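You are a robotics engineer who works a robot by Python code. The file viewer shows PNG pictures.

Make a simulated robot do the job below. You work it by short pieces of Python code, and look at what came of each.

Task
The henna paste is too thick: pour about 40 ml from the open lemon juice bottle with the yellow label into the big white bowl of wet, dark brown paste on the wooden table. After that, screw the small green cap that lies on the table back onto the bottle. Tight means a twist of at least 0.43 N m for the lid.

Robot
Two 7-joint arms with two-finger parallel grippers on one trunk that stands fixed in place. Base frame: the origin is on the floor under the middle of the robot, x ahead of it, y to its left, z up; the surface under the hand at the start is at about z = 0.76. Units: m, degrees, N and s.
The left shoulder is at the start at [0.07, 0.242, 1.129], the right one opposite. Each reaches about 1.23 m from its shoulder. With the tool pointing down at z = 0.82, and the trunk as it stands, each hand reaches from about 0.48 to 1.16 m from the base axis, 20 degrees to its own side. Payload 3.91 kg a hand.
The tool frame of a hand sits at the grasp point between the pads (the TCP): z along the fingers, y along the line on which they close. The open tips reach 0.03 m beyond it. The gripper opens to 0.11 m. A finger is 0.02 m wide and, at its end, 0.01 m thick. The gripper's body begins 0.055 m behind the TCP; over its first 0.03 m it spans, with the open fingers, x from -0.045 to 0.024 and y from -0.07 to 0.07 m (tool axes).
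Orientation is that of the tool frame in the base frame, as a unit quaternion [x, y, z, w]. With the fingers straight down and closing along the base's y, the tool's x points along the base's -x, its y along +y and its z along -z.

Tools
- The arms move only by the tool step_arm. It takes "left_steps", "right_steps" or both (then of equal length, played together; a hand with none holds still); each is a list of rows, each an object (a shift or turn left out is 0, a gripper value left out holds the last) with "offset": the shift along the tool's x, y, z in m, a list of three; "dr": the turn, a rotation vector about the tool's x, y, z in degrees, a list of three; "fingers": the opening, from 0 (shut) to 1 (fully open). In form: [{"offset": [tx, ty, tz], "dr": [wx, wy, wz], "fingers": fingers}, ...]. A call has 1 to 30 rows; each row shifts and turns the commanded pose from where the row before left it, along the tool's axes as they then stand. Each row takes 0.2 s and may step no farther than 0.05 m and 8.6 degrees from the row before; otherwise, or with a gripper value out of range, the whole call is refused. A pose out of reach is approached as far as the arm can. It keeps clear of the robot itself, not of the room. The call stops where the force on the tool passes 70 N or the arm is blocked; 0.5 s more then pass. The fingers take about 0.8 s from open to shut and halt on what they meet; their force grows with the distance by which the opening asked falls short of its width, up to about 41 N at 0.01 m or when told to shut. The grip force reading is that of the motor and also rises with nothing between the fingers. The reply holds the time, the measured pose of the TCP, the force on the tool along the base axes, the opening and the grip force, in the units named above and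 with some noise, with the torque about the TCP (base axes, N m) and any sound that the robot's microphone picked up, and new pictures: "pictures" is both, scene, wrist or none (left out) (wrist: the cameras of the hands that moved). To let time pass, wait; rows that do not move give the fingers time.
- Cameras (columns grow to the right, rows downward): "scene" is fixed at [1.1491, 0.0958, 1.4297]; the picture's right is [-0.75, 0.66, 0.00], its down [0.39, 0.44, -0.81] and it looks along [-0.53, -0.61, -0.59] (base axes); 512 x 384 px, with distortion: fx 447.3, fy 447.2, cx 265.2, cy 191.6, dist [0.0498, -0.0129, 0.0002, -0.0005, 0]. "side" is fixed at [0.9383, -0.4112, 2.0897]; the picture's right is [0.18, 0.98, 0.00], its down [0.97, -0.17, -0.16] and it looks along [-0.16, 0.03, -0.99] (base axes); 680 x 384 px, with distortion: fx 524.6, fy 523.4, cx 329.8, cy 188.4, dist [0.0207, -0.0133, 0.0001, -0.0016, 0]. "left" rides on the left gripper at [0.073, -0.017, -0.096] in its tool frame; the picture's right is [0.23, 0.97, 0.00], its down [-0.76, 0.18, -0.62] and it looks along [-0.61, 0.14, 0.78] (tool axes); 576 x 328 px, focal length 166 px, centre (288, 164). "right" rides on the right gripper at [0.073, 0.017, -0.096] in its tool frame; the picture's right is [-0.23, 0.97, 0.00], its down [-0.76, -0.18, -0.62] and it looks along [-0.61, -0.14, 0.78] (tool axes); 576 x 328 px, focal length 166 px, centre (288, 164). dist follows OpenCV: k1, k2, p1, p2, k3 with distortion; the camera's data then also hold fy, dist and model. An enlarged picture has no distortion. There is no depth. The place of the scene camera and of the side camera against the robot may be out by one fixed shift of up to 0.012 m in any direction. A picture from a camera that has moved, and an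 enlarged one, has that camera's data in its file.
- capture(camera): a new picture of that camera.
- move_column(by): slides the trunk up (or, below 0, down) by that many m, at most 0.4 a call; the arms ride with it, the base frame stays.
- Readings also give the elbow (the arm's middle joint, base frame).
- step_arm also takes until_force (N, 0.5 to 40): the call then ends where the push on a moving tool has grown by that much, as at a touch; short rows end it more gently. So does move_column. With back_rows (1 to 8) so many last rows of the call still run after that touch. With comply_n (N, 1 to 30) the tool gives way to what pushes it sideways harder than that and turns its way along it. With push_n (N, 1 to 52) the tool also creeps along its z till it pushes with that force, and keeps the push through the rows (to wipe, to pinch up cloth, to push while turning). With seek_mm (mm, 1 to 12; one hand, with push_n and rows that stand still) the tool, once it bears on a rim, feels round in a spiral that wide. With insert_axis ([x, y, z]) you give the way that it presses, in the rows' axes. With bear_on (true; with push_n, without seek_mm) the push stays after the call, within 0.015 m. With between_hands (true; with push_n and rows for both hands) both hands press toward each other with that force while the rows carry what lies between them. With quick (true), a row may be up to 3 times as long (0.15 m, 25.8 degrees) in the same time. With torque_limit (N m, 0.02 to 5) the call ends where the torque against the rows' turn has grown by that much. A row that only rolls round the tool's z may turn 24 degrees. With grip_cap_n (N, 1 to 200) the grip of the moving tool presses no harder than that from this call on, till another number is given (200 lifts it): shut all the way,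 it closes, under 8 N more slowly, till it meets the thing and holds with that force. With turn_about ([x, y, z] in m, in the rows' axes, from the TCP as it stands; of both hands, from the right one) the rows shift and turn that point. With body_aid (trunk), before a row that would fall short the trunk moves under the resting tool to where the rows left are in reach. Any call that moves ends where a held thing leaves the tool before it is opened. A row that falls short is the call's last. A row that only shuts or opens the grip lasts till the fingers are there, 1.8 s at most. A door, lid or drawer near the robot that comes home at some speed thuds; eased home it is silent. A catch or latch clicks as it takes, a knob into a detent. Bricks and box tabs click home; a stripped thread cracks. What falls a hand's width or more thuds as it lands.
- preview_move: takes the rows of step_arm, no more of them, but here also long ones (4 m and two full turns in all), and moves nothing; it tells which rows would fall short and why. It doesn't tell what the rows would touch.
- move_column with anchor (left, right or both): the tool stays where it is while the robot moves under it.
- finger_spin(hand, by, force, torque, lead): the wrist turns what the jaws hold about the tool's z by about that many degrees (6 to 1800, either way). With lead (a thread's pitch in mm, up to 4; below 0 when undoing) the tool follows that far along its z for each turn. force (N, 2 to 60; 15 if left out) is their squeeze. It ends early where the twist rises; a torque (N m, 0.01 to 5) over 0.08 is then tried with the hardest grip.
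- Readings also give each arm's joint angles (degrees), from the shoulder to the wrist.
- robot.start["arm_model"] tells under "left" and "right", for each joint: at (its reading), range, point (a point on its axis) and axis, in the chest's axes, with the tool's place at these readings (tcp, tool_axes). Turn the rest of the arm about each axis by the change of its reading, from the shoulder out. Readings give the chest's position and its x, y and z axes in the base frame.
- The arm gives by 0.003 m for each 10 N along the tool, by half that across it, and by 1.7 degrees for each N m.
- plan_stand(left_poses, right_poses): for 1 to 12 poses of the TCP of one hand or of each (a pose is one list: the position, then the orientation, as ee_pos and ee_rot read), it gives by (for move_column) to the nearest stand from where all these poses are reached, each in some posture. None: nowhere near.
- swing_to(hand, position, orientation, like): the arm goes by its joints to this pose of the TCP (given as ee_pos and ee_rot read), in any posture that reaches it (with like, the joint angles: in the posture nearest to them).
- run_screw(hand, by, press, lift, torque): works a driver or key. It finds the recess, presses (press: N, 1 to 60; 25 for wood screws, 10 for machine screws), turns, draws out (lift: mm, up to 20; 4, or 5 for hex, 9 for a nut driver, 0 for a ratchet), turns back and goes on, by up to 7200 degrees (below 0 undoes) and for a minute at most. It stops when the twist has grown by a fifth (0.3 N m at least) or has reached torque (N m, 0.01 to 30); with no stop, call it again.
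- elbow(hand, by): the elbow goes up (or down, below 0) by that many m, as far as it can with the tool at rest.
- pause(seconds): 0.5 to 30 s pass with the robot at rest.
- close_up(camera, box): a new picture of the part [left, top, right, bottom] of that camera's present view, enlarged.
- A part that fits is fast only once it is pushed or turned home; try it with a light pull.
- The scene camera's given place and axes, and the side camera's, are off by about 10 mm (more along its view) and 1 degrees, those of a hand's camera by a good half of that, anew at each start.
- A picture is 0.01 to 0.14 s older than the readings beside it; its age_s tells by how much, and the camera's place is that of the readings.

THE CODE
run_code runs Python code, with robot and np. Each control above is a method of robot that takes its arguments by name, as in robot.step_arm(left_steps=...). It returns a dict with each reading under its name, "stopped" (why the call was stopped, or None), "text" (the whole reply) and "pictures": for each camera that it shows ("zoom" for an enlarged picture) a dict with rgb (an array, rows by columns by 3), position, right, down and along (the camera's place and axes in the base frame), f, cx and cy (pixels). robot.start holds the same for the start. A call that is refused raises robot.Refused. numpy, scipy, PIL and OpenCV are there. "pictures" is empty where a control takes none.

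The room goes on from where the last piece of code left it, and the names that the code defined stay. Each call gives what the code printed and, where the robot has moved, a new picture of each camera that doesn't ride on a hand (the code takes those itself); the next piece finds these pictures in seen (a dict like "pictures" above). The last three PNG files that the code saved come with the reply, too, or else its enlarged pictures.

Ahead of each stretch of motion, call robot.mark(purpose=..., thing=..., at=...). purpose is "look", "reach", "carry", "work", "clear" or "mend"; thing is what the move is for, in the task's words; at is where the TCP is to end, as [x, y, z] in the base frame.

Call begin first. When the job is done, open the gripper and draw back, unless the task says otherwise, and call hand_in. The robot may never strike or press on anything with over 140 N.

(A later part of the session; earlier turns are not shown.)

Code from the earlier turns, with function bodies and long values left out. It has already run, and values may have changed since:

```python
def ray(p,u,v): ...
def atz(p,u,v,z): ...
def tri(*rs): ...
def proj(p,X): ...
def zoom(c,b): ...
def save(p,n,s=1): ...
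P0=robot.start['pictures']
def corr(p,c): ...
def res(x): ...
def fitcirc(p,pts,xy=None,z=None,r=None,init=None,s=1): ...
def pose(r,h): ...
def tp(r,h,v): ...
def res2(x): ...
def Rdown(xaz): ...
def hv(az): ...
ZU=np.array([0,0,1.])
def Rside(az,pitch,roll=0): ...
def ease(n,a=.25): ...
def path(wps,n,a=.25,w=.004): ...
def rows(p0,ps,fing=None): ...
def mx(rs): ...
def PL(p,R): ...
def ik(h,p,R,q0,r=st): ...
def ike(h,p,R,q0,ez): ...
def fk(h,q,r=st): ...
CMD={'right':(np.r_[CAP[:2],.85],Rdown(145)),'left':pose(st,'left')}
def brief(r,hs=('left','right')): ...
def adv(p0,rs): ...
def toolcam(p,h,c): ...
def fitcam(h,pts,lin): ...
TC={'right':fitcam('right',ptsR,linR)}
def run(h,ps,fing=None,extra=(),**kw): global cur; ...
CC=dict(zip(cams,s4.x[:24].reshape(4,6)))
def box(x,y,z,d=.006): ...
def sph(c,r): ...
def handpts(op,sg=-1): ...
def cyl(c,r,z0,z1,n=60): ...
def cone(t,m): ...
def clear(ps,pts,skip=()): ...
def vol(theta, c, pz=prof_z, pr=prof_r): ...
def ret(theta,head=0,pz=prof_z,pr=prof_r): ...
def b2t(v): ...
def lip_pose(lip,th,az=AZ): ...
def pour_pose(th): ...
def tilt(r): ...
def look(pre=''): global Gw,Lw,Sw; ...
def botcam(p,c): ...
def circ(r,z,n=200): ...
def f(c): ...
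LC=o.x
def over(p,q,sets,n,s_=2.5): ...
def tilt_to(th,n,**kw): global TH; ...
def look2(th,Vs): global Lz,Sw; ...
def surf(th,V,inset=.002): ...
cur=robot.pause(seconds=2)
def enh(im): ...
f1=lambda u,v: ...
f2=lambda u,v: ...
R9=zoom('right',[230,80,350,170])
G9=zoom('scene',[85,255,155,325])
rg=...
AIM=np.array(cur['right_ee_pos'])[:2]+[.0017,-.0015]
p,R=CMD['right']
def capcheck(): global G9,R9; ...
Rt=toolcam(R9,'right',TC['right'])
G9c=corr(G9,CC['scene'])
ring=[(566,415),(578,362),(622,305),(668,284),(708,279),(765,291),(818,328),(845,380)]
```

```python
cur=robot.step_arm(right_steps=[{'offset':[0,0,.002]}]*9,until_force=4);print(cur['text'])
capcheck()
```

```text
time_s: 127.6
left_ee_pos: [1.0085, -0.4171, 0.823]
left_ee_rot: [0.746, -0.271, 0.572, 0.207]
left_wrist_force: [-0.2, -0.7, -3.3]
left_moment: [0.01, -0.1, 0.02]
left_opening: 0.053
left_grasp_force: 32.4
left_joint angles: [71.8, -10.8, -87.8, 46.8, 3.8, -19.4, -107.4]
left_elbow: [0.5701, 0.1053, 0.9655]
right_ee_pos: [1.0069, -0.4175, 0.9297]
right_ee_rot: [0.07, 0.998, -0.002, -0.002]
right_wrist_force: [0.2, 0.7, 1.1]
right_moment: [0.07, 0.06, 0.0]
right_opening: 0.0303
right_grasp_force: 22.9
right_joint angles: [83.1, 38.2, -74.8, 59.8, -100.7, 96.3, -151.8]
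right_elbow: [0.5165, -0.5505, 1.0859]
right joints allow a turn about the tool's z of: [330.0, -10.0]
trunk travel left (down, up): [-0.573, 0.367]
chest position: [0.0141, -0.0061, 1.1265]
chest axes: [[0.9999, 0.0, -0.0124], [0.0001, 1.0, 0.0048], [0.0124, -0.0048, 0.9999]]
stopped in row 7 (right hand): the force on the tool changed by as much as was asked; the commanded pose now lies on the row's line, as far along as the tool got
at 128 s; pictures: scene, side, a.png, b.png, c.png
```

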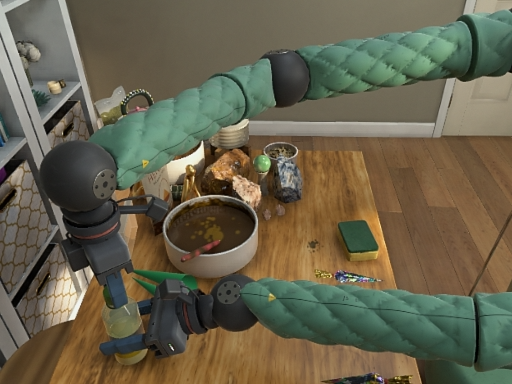

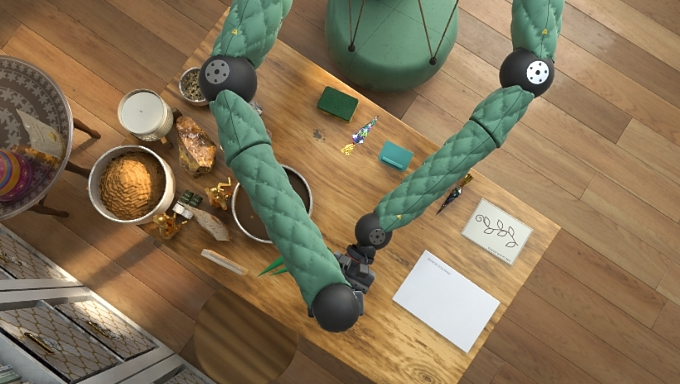

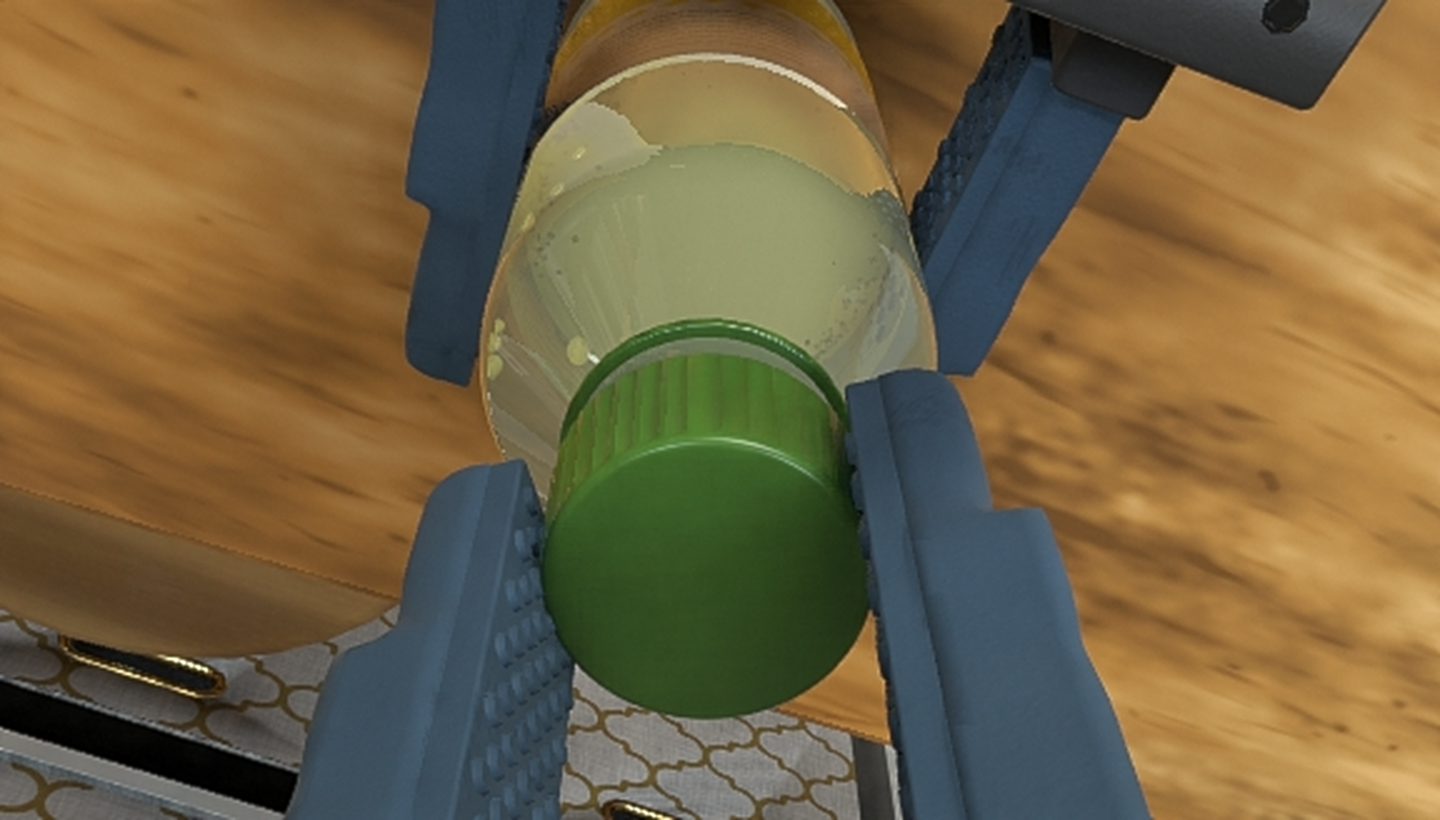

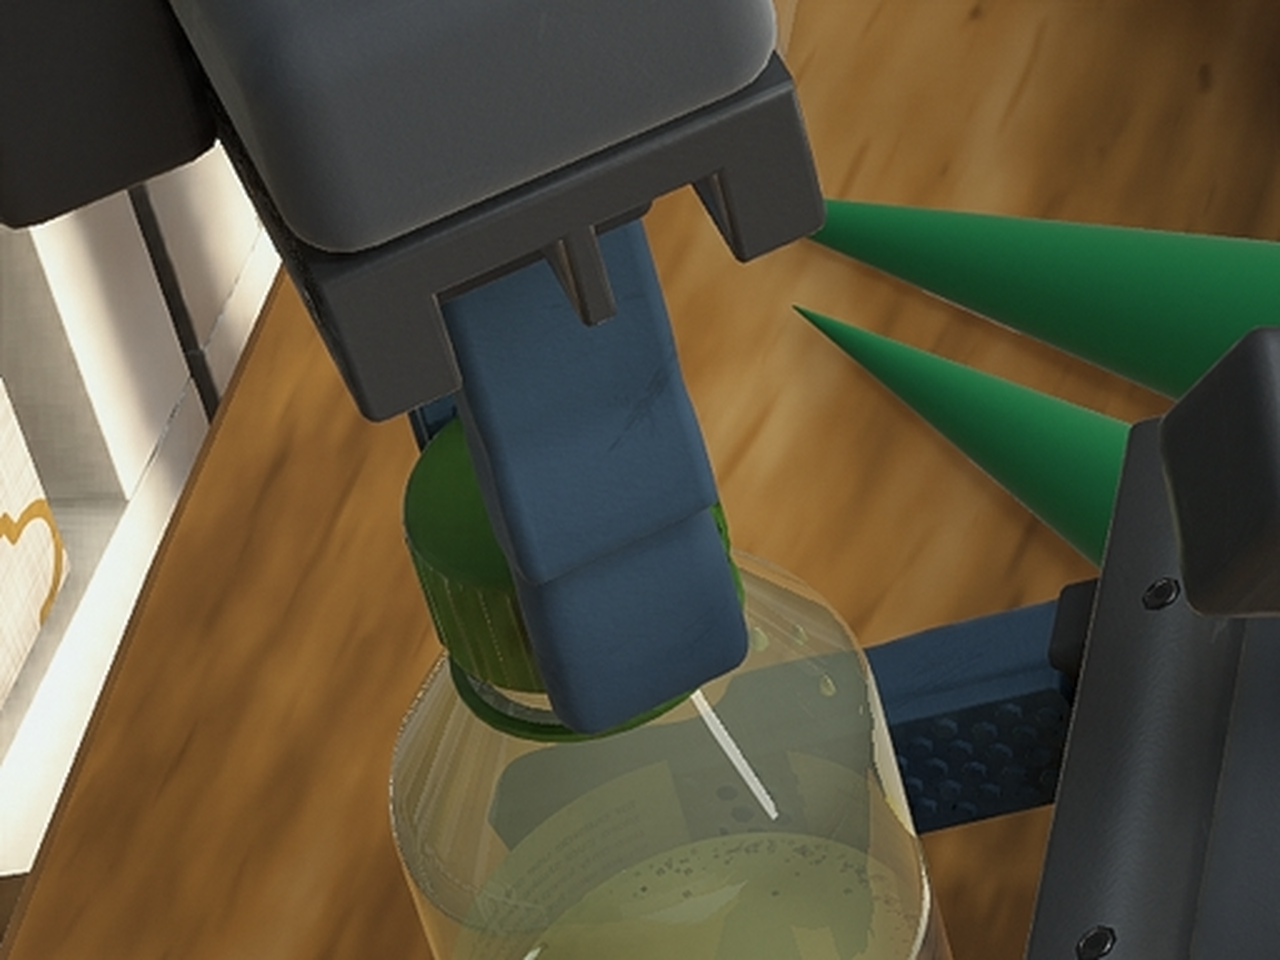

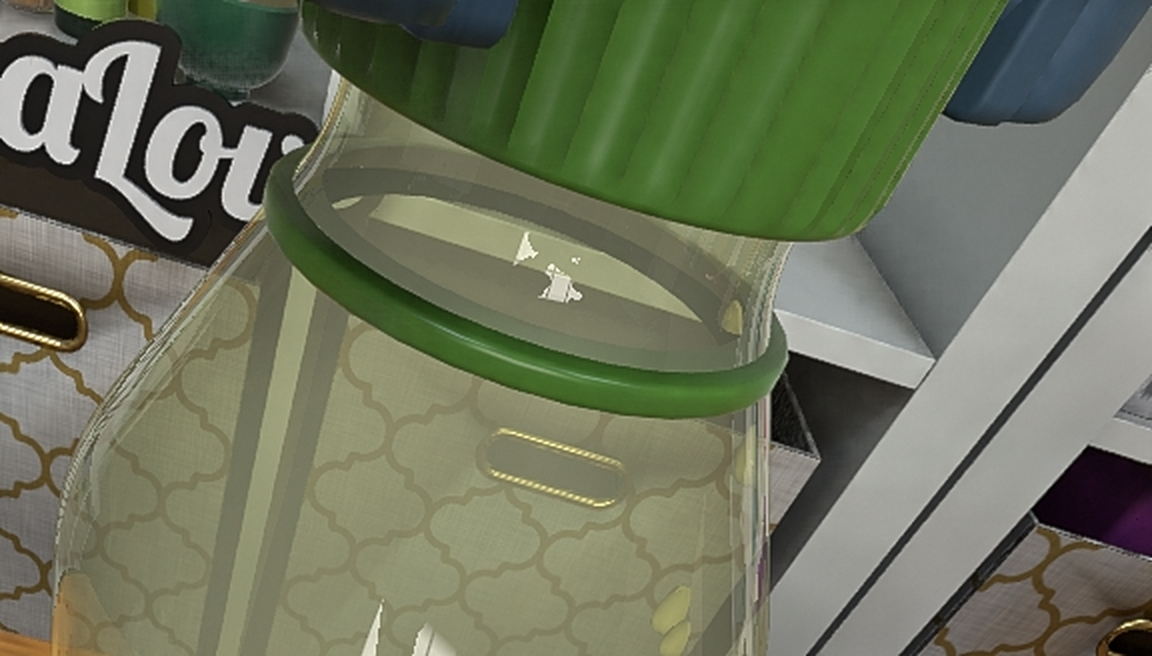

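```python
robot.mark(purpose='work',thing='screw the small green cap onto the bottle',at=[1.007,-.418,.925])
r10=cur
cur=robot.step_arm(right_steps=[{'dr':[0,0,10.5]}]*30,push_n=5,torque_limit=.25);print(cur['text'])
capcheck()
```

```text
time_s: 133.2
left_ee_pos: [1.0086, -0.4175, 0.8239]
left_ee_rot: [0.745, -0.268, 0.575, 0.205]
left_wrist_force: [-0.9, -0.7, -4.3]
left_moment: [0.05, -0.02, 0.41]
left_opening: 0.053
left_grasp_force: 32.3
left_joint angles: [71.6, -10.6, -87.3, 47.2, 3.1, -19.9, -107.2]
left_elbow: [0.5665, 0.1054, 0.965]
right_ee_pos: [1.0071, -0.4172, 0.9278]
right_ee_rot: [0.76, -0.65, 0.002, 0.0]
right_wrist_force: [0.2, -0.1, 3.2]
right_moment: [-0.01, 0.0, -0.46]
right_opening: 0.0303
right_grasp_force: 23.1
right_joint angles: [77.4, 36.6, -62.6, 59.9, -109.6, 100.8, 100.0]
right_elbow: [0.5187, -0.5369, 1.0482]
right joints allow a turn about the tool's z of: [80.0, -270.0]
trunk travel left (down, up): [-0.573, 0.367]
chest position: [0.0139, -0.006, 1.1266]
chest axes: [[0.9999, 0.0, -0.0122], [0.0001, 1.0, 0.0047], [0.0122, -0.0047, 0.9999]]
stopped in row 26 (right hand): the torque grew by the amount asked; the commanded pose is now the measured one
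at 133 s; pictures: scene, side, a.png, b.png, c.png
```

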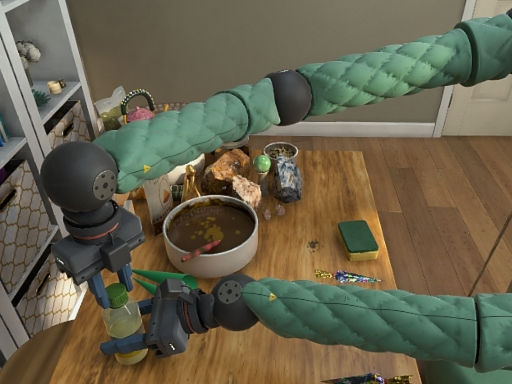

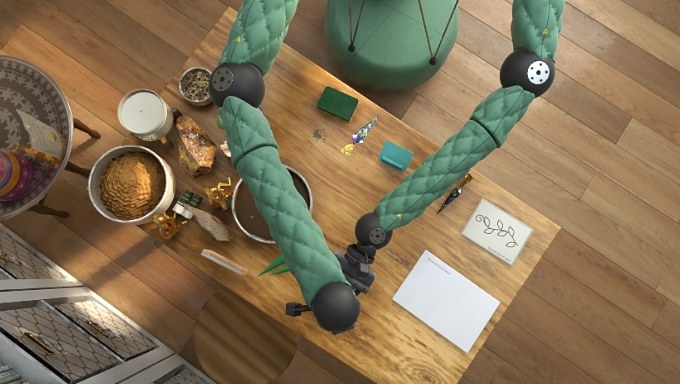

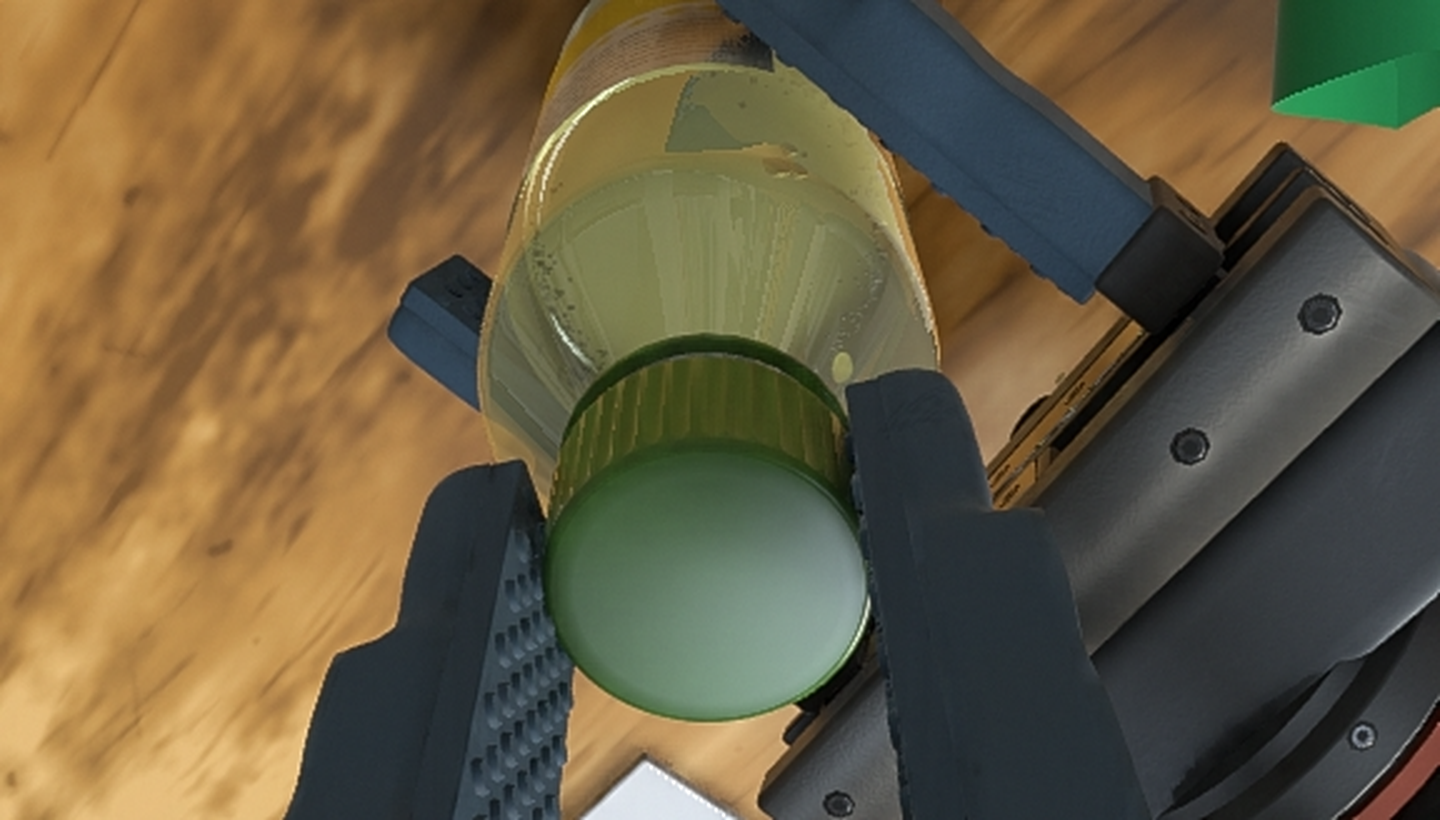

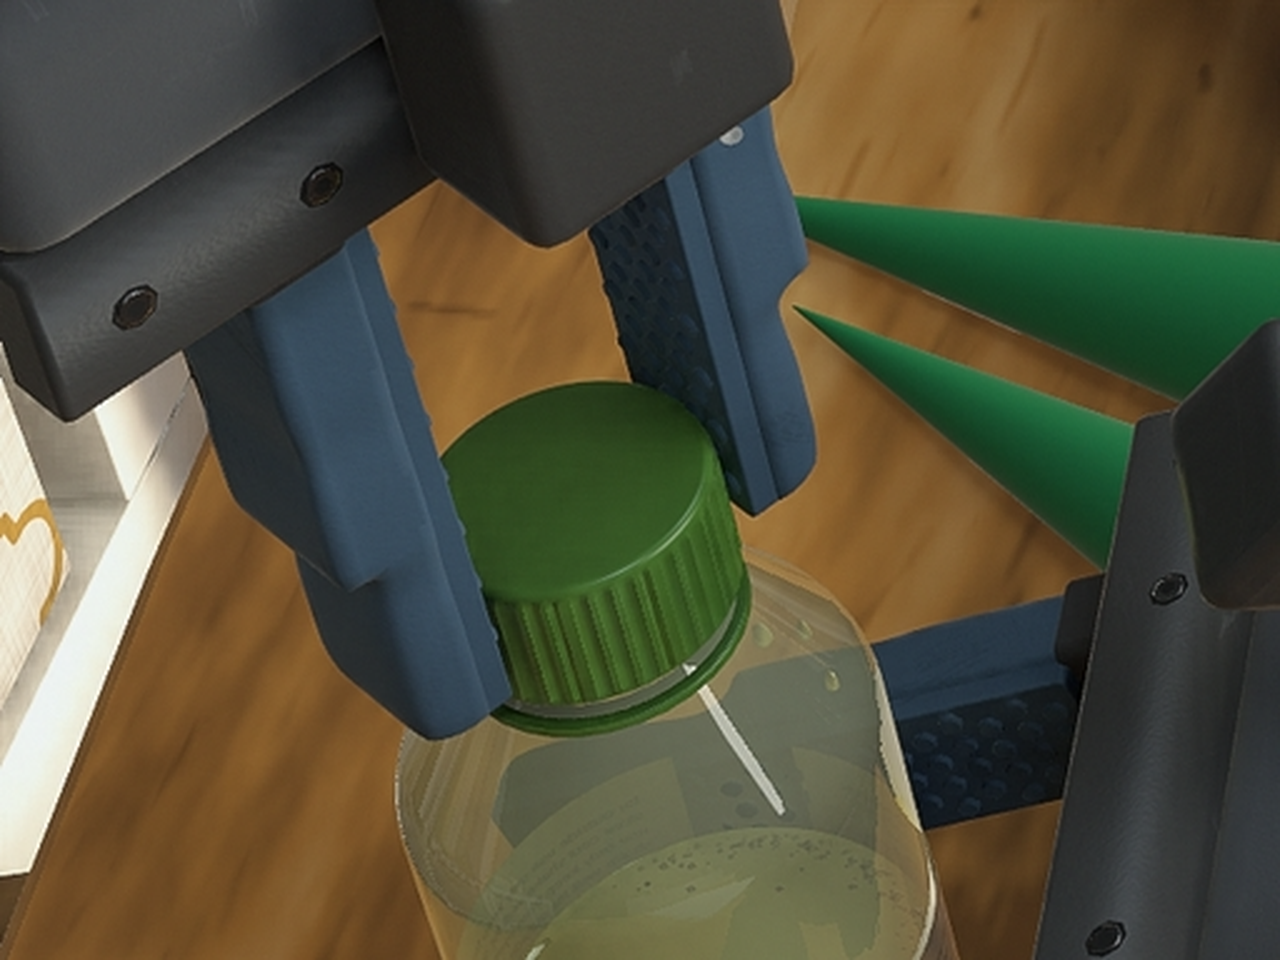

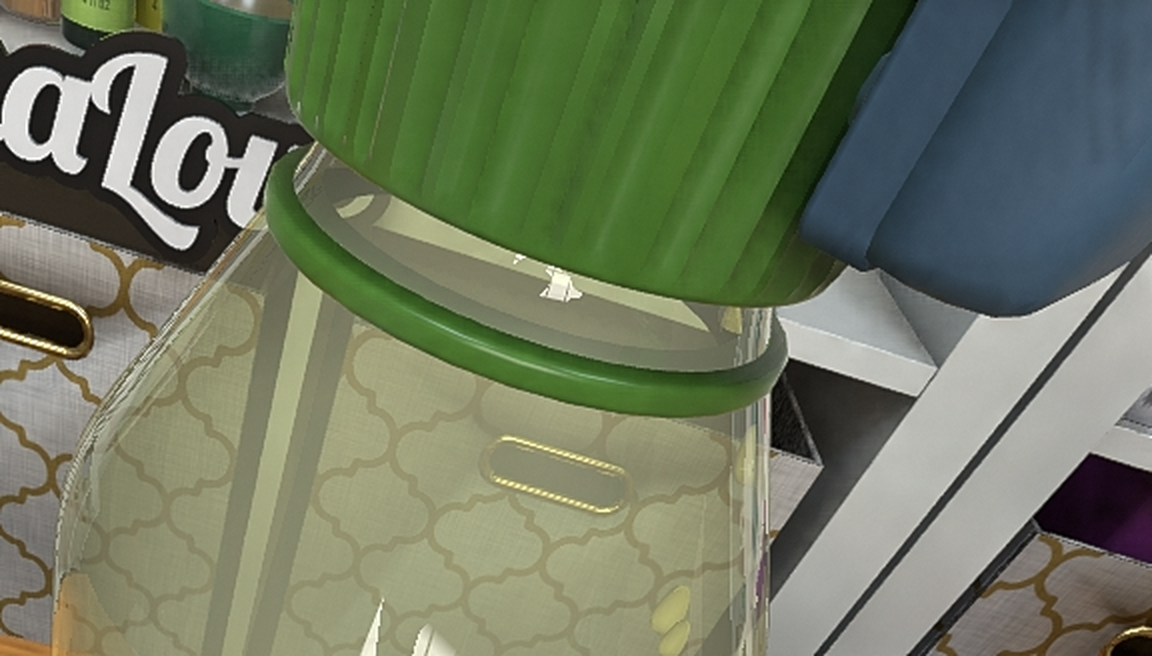

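```python
Lc=zoom('left',[240,0,440,110]);q=botcam(Lc,LC)
print('cap bottom now',fitcirc(q,[(300,122),(360,175),(450,222),(560,265),(660,294),(750,306),(800,300)],xy=[0,0],r=.0155,init=[0,0,.13,0],s=2))
print('cap bottom at touch',fitcirc(q,[(310,48),(380,102),(480,155),(600,198),(720,231),(810,241)],xy=[0,0],r=.0155,init=[0,0,.135,0],s=2))
def yaw(r):
    x=pose(r,'right')[1].apply([1,0,0]);return round(float((172-np.degrees(np.arctan2(x[1],x[0])))%360),1)
def tq(r): print(r['time_s'],r['stopped'],'turn',yaw(r),'Mr',r['right_moment'],'Ml',r['left_moment'],'Fr',r['right_wrist_force'],'Fl',r['left_wrist_force'],'z',r['right_ee_pos'][2],r['right_grasp_force'],[(k,v) for k,v in r.items() if 'sound' in k or 'hear' in k])
tq(cur)
cur=robot.step_arm(right_steps=[{'dr':[0,0,.7],'fingers':0}]*4,grip_cap_n=40);tq(cur)
```

```text
cap bottom now (array([0.    , 0.    , 0.1299, 0.0155]), 0.00012428365023146954)
cap bottom at touch (array([0.    , 0.    , 0.1325, 0.0155]), 0.00012193894739764946)
133.2 stopped in row 26 (right hand): the torque grew by the amount asked; the commanded pose is now the measured one turn 253.1 Mr [-0.01, 0.0, -0.46] Ml [0.05, -0.02, 0.41] Fr [0.2, -0.1, 3.2] Fl [-0.9, -0.7, -4.3] z 0.9278 23.1 []
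134.3 None turn 254.9 Mr [-0.02, 0.0, 0.2] Ml [0.04, -0.05, -0.19] Fr [0.8, 1.0, 2.6] Fl [-0.1, -0.2, -3.8] z 0.9274 40.0 []
at 134 s; pictures: scene, side, 136_zoom.png
```

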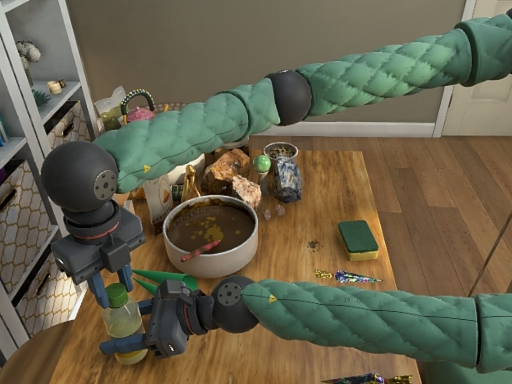

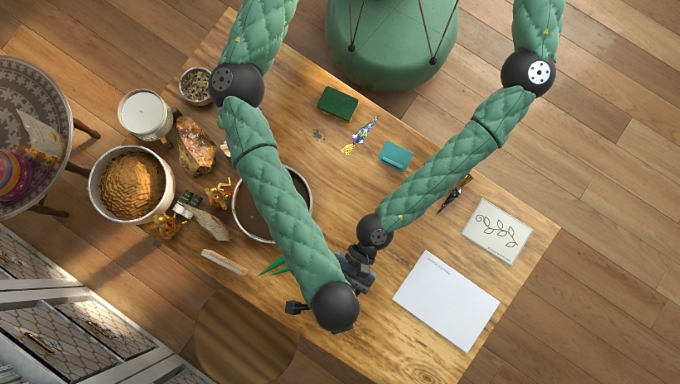

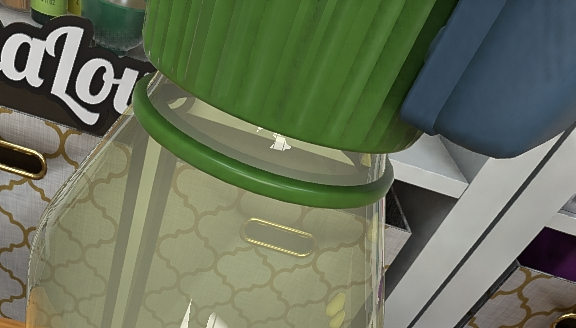

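```python
for i in range(14):
    cur=robot.step_arm(right_steps=[{'dr':[0,0,.8]}]*2);tq(cur)
    m=(cur['right_moment'][2]-cur['left_moment'][2])/2
    if m>=.56 or cur['stopped']: break
print(cur['text'])
capcheck()
```

```text
135.3 None turn 256.4 Mr [-0.03, 0.12, 0.54] Ml [0.01, 0.1, -0.52] Fr [-1.2, -0.4, 1.8] Fl [1.4, -0.4, -3.2] z 0.9294 40.0 []
135.9 None turn 258.2 Mr [0.02, 0.04, 0.59] Ml [0.09, 0.04, -0.63] Fr [-1.7, 1.0, 0.0] Fl [0.6, -0.4, -2.2] z 0.9291 40.3 []
time_s: 135.9
left_ee_pos: [1.0081, -0.4175, 0.8233]
left_ee_rot: [0.744, -0.275, 0.571, 0.211]
left_wrist_force: [0.6, -0.4, -2.2]
left_moment: [0.09, 0.04, -0.63]
left_opening: 0.053
left_grasp_force: 32.5
left_joint angles: [71.9, -10.5, -88.0, 47.0, 4.0, -18.5, -107.4]
left_elbow: [0.5655, 0.107, 0.9663]
right_ee_pos: [1.0069, -0.4172, 0.9291]
right_ee_rot: [0.73, -0.683, 0.002, 0.0]
right_wrist_force: [-1.7, 1.0, 0.0]
right_moment: [0.02, 0.04, 0.59]
right_opening: 0.0302
right_grasp_force: 40.3
right_joint angles: [77.2, 36.5, -62.3, 59.9, -109.9, 101.0, 105.0]
right_elbow: [0.516, -0.5371, 1.0463]
right joints allow a turn about the tool's z of: [70.0, -270.0]
trunk travel left (down, up): [-0.573, 0.367]
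chest position: [0.014, -0.006, 1.1267]
chest axes: [[0.9999, 0.0001, -0.0123], [0.0, 1.0, 0.0047], [0.0123, -0.0047, 0.9999]]
at 136 s; pictures: scene, side, a.png, b.png, c.png
```

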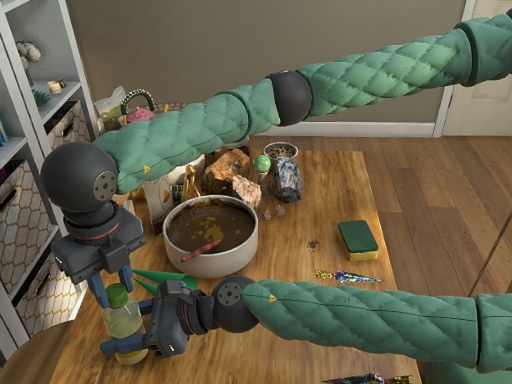

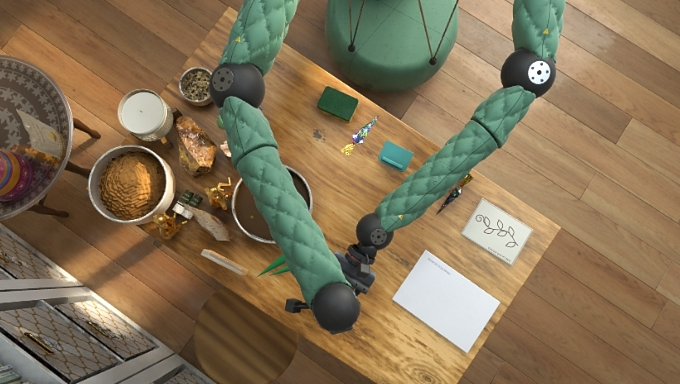

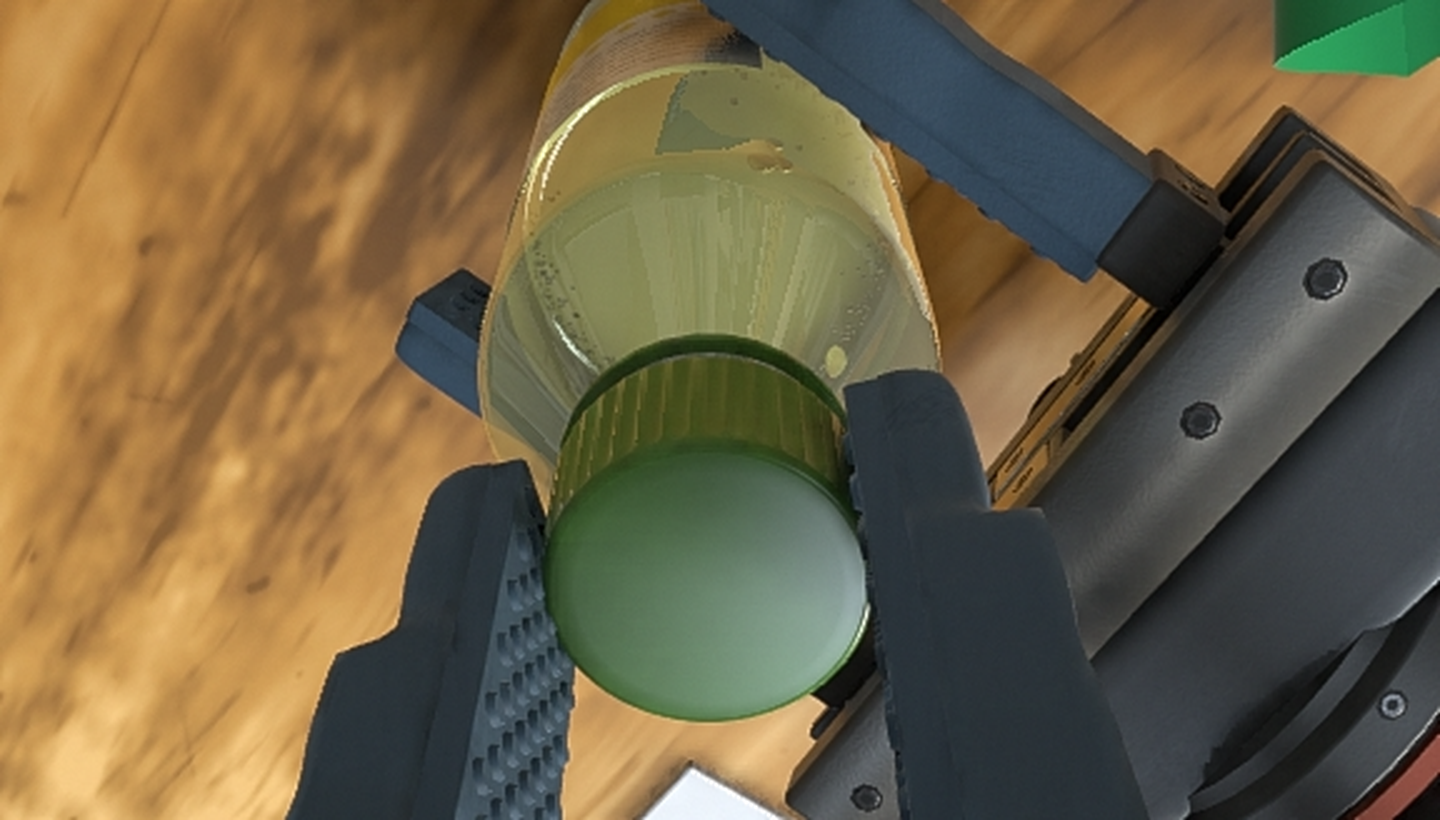

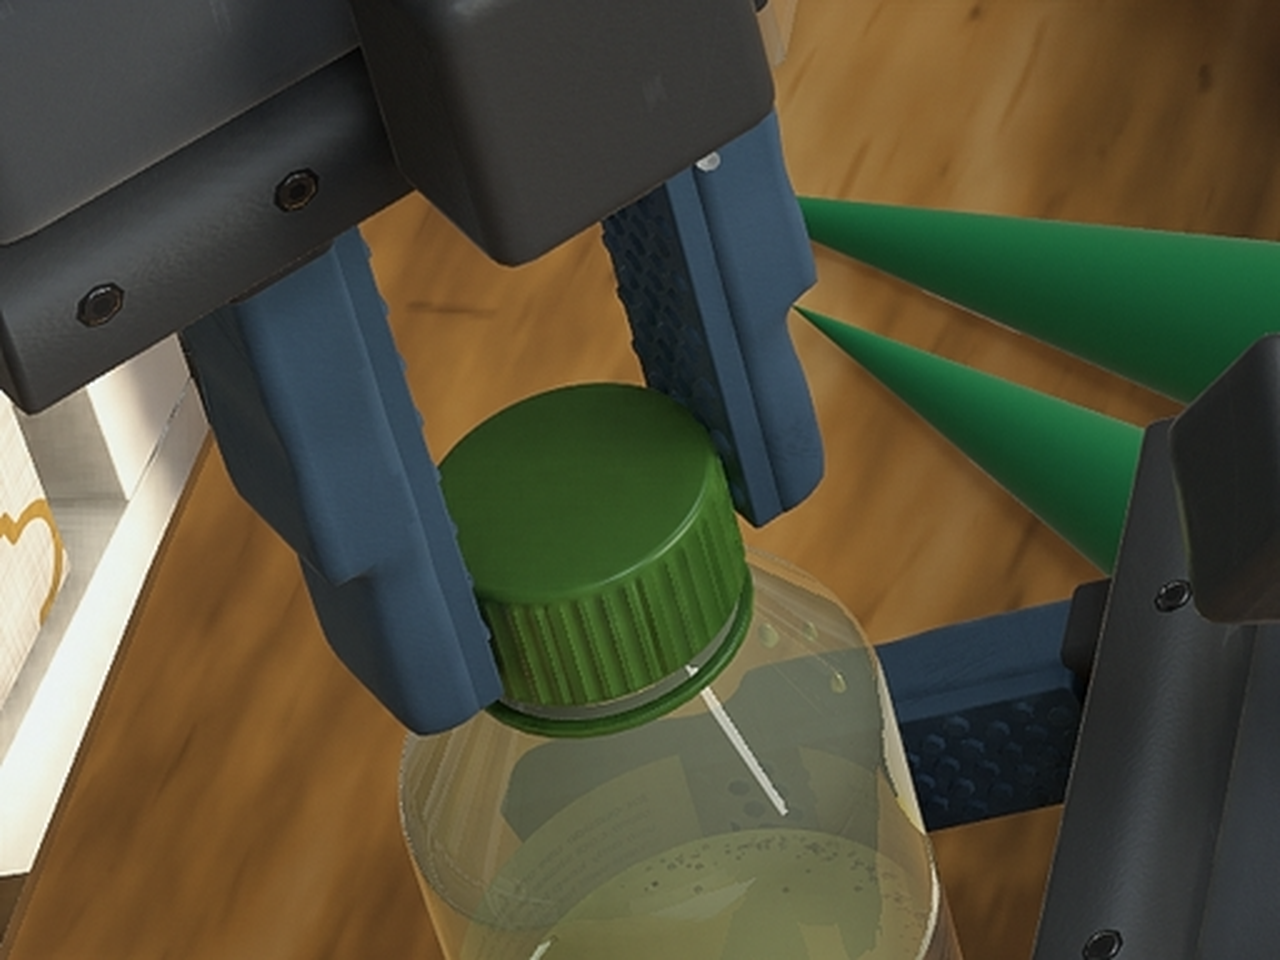

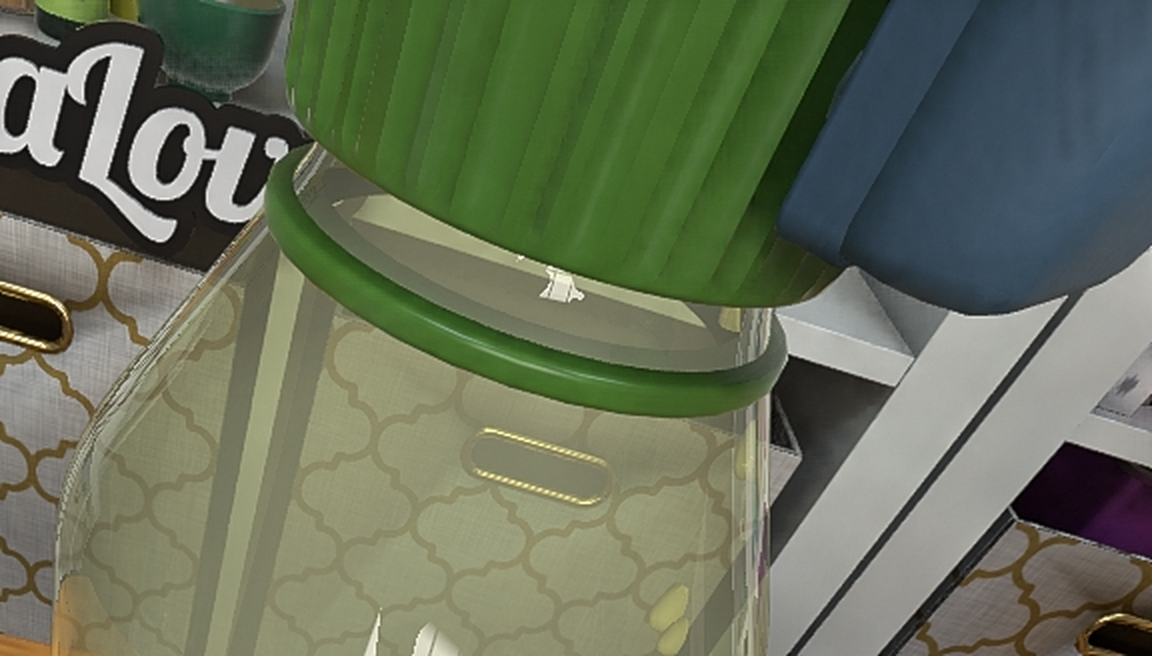

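```python
CMD['right']=pose(cur,'right');p,R=CMD['right']
end=(np.array([.90,-.52,1.10]),R)
ps=path([CMD['right'],(p+[0,0,.04],R),end],11)
rs=[{'fingers':.48}]+rows(CMD['right'],ps,fing=(.48,1.0));print(mx(rs[1:]))
pv=robot.preview_move(right_steps=rs)['text'];print(pv)
if pv.startswith('every'):
    robot.mark(purpose='clear',thing='small green cap',at=end[0].tolist())
    cur=robot.step_arm(right_steps=rs);brief(cur)
    cur=robot.pause(seconds=1);print(cur['left_mean force'],cur['left_ee_pos'])
    save(zoom('left',[240,0,440,110]),'a.png',2);save(zoom('scene',[85,280,165,370]),'b.png',2.5)
```

```text
(11, np.float64(0.033), np.float64(0.0))
every row is in reach
t 139.0 stopped None
left [1.0088, -0.4165, 0.825] [0.744, -0.271, 0.574, 0.209] F [0.4, 0.9, -1.3] M [0.04, 0.0, -0.02] open 0.053 31.9 
  q [71.7, -10.5, -87.4, 47.0, 3.2, -19.0, -107.1] elb [0.5694, 0.1035, 0.9685]
right [0.8992, -0.5212, 1.0997] [0.73, -0.684, 0.004, 0.0] F [0.5, 0.5, 0.7] M [0.0, 0.01, 0.0] open 0.1102 0.1 
  q [92.0, 52.5, -73.1, 74.1, -94.9, 107.5, 107.2] elb [0.426, -0.6496, 1.1494]
[-0.04, -0.13, -1.39] [1.0087, -0.4167, 0.8245]
at 140 s; pictures: scene, side, a.png, b.png
```

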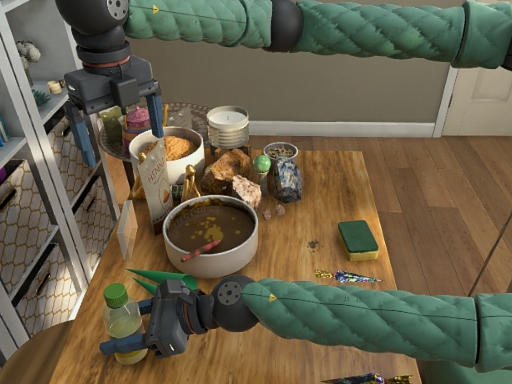

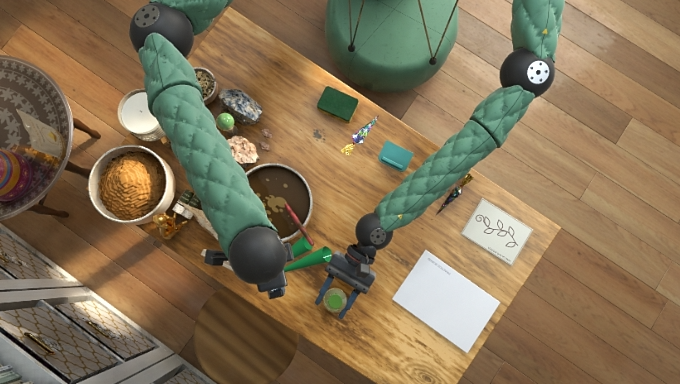

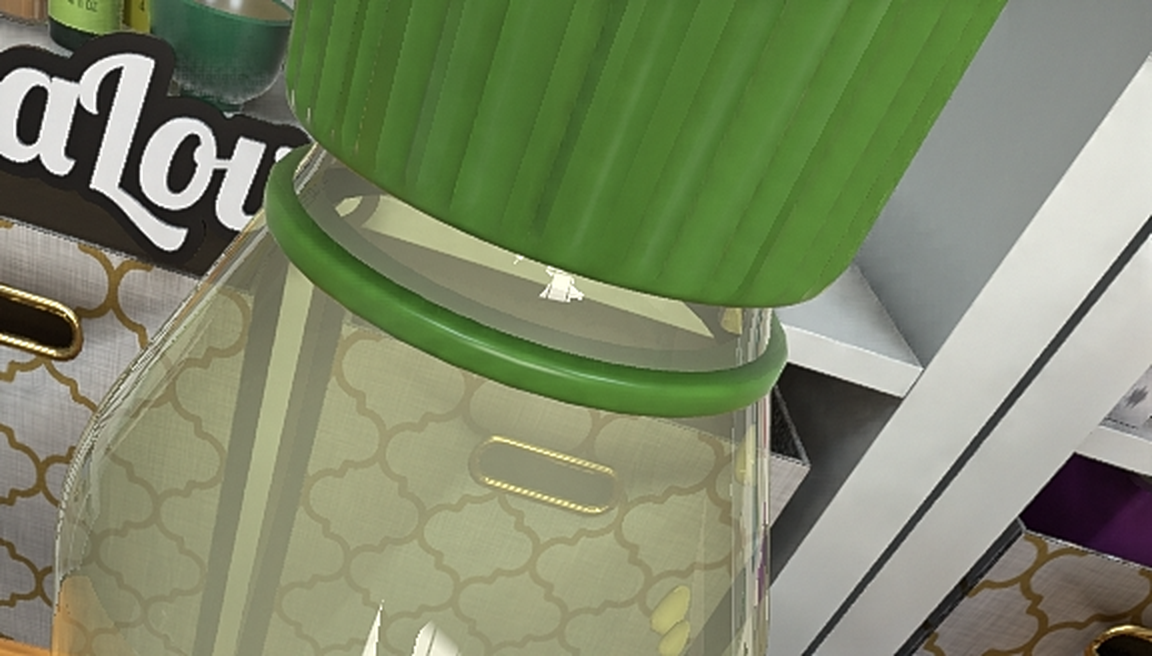

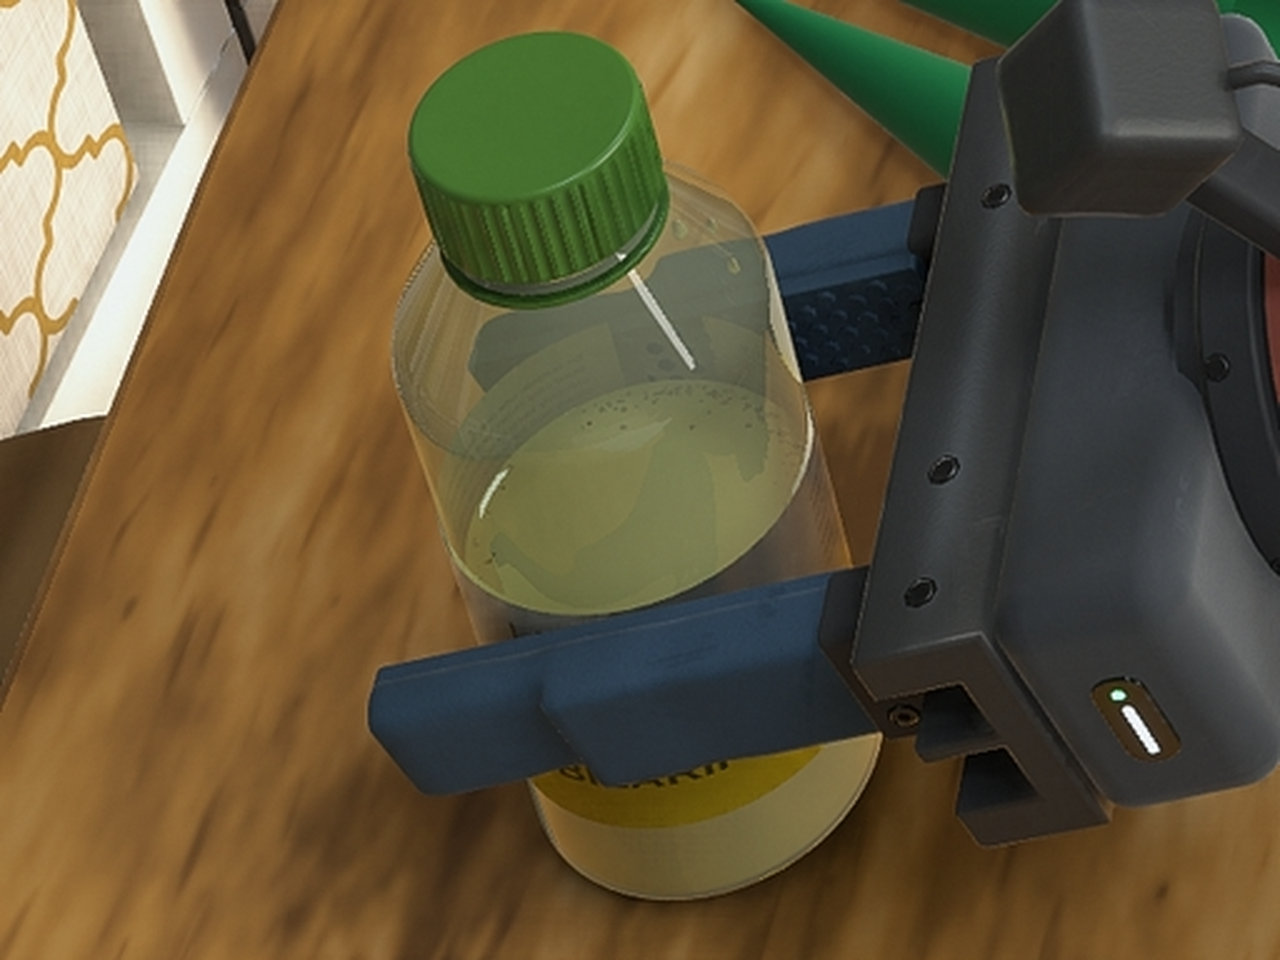

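```python
p,R=CMD['left']
end=(np.array([.89,-.29,.95]),R)
robot.mark(purpose='clear',thing='lemon juice bottle',at=end[0].tolist())
run('left',[(p-[0,0,.002],R)],extra=[{},{},{}]);print(cur.get('left_mean force'))
p,R=CMD['left']
ps=path([CMD['left'],(p+R.apply([.006,0,-.065]),R),end],11)
print(clear(ps,handpts(.095)),clear(ps,handpts(.11)))
rs=[{'fingers':.8}]+rows(CMD['left'],ps,fing=(.8,1.0))
pv=robot.preview_move(left_steps=rs)['text'];print(pv)
if pv.startswith('every') and cur['left_mean force'][2]>-1.0:
    cur=robot.step_arm(left_steps=rs);print(cur['text'])
    save(zoom('scene',[80,170,300,384]),'a.png',2.5);save(zoom('side',[190,140,400,330]),'b.png',2)
    sd=robot.capture(camera='side')['pictures']['side'];save(np.vstack([P0['side']['rgb'],sd['rgb']]),'c.png',1.5)
```

```text
t 140.8 stopped None
left [1.0095, -0.4174, 0.8225] [0.744, -0.272, 0.574, 0.209] F [0.2, 0.2, 0.5] M [0.07, -0.01, -0.02] open 0.053 32.1 
  q [71.6, -10.7, -87.4, 46.7, 3.1, -18.8, -107.1] elb [0.565, 0.1045, 0.9653]
  cmd [ 1.0086 -0.4187  0.8191] [ 0.7455 -0.2713  0.572   0.2082]
[0.7, 0.36, 0.49]
{'bowl': 0.086, 'spoon': 0.041, 'cones': 0.017, 'bag': 0.219, 'rocks': 0.276, 'bottle': 0.019, 'table': 0.03} {'bowl': 0.079, 'spoon': 0.034, 'cones': 0.017, 'bag': 0.212, 'rocks': 0.273, 'bottle': 0.027, 'table': 0.03}
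every row is in reach
time_s: 144.2
left_ee_pos: [0.8885, -0.2878, 0.9504]
left_ee_rot: [0.746, -0.273, 0.572, 0.206]
left_wrist_force: [0.4, 0.3, -0.5]
left_moment: [0.03, 0.03, 0.01]
left_opening: 0.1098
left_grasp_force: 0.1
left_joint angles: [77.7, 11.6, -87.3, 89.6, 10.9, -40.0, -108.6]
left_elbow: [0.5939, 0.3137, 1.0178]
right_ee_pos: [0.8994, -0.5211, 1.0996]
right_ee_rot: [0.73, -0.684, 0.003, 0.001]
right_wrist_force: [0.6, 0.1, -0.7]
right_moment: [-0.01, 0.01, 0.01]
right_opening: 0.1102
right_grasp_force: 0.0
right_joint angles: [91.8, 52.5, -73.1, 73.9, -94.9, 107.4, 106.9]
right_elbow: [0.426, -0.6496, 1.1494]
left joints allow a turn about the tool's z of: [150.0, -150.0]
trunk travel left (down, up): [-0.573, 0.367]
chest position: [0.0126, -0.0052, 1.1276]
chest axes: [[0.9999, 0.0001, -0.0111], [0.0, 1.0, 0.0041], [0.0111, -0.0041, 0.9999]]
at 144 s; pictures: scene, side, a.png, b.png, c.png
```

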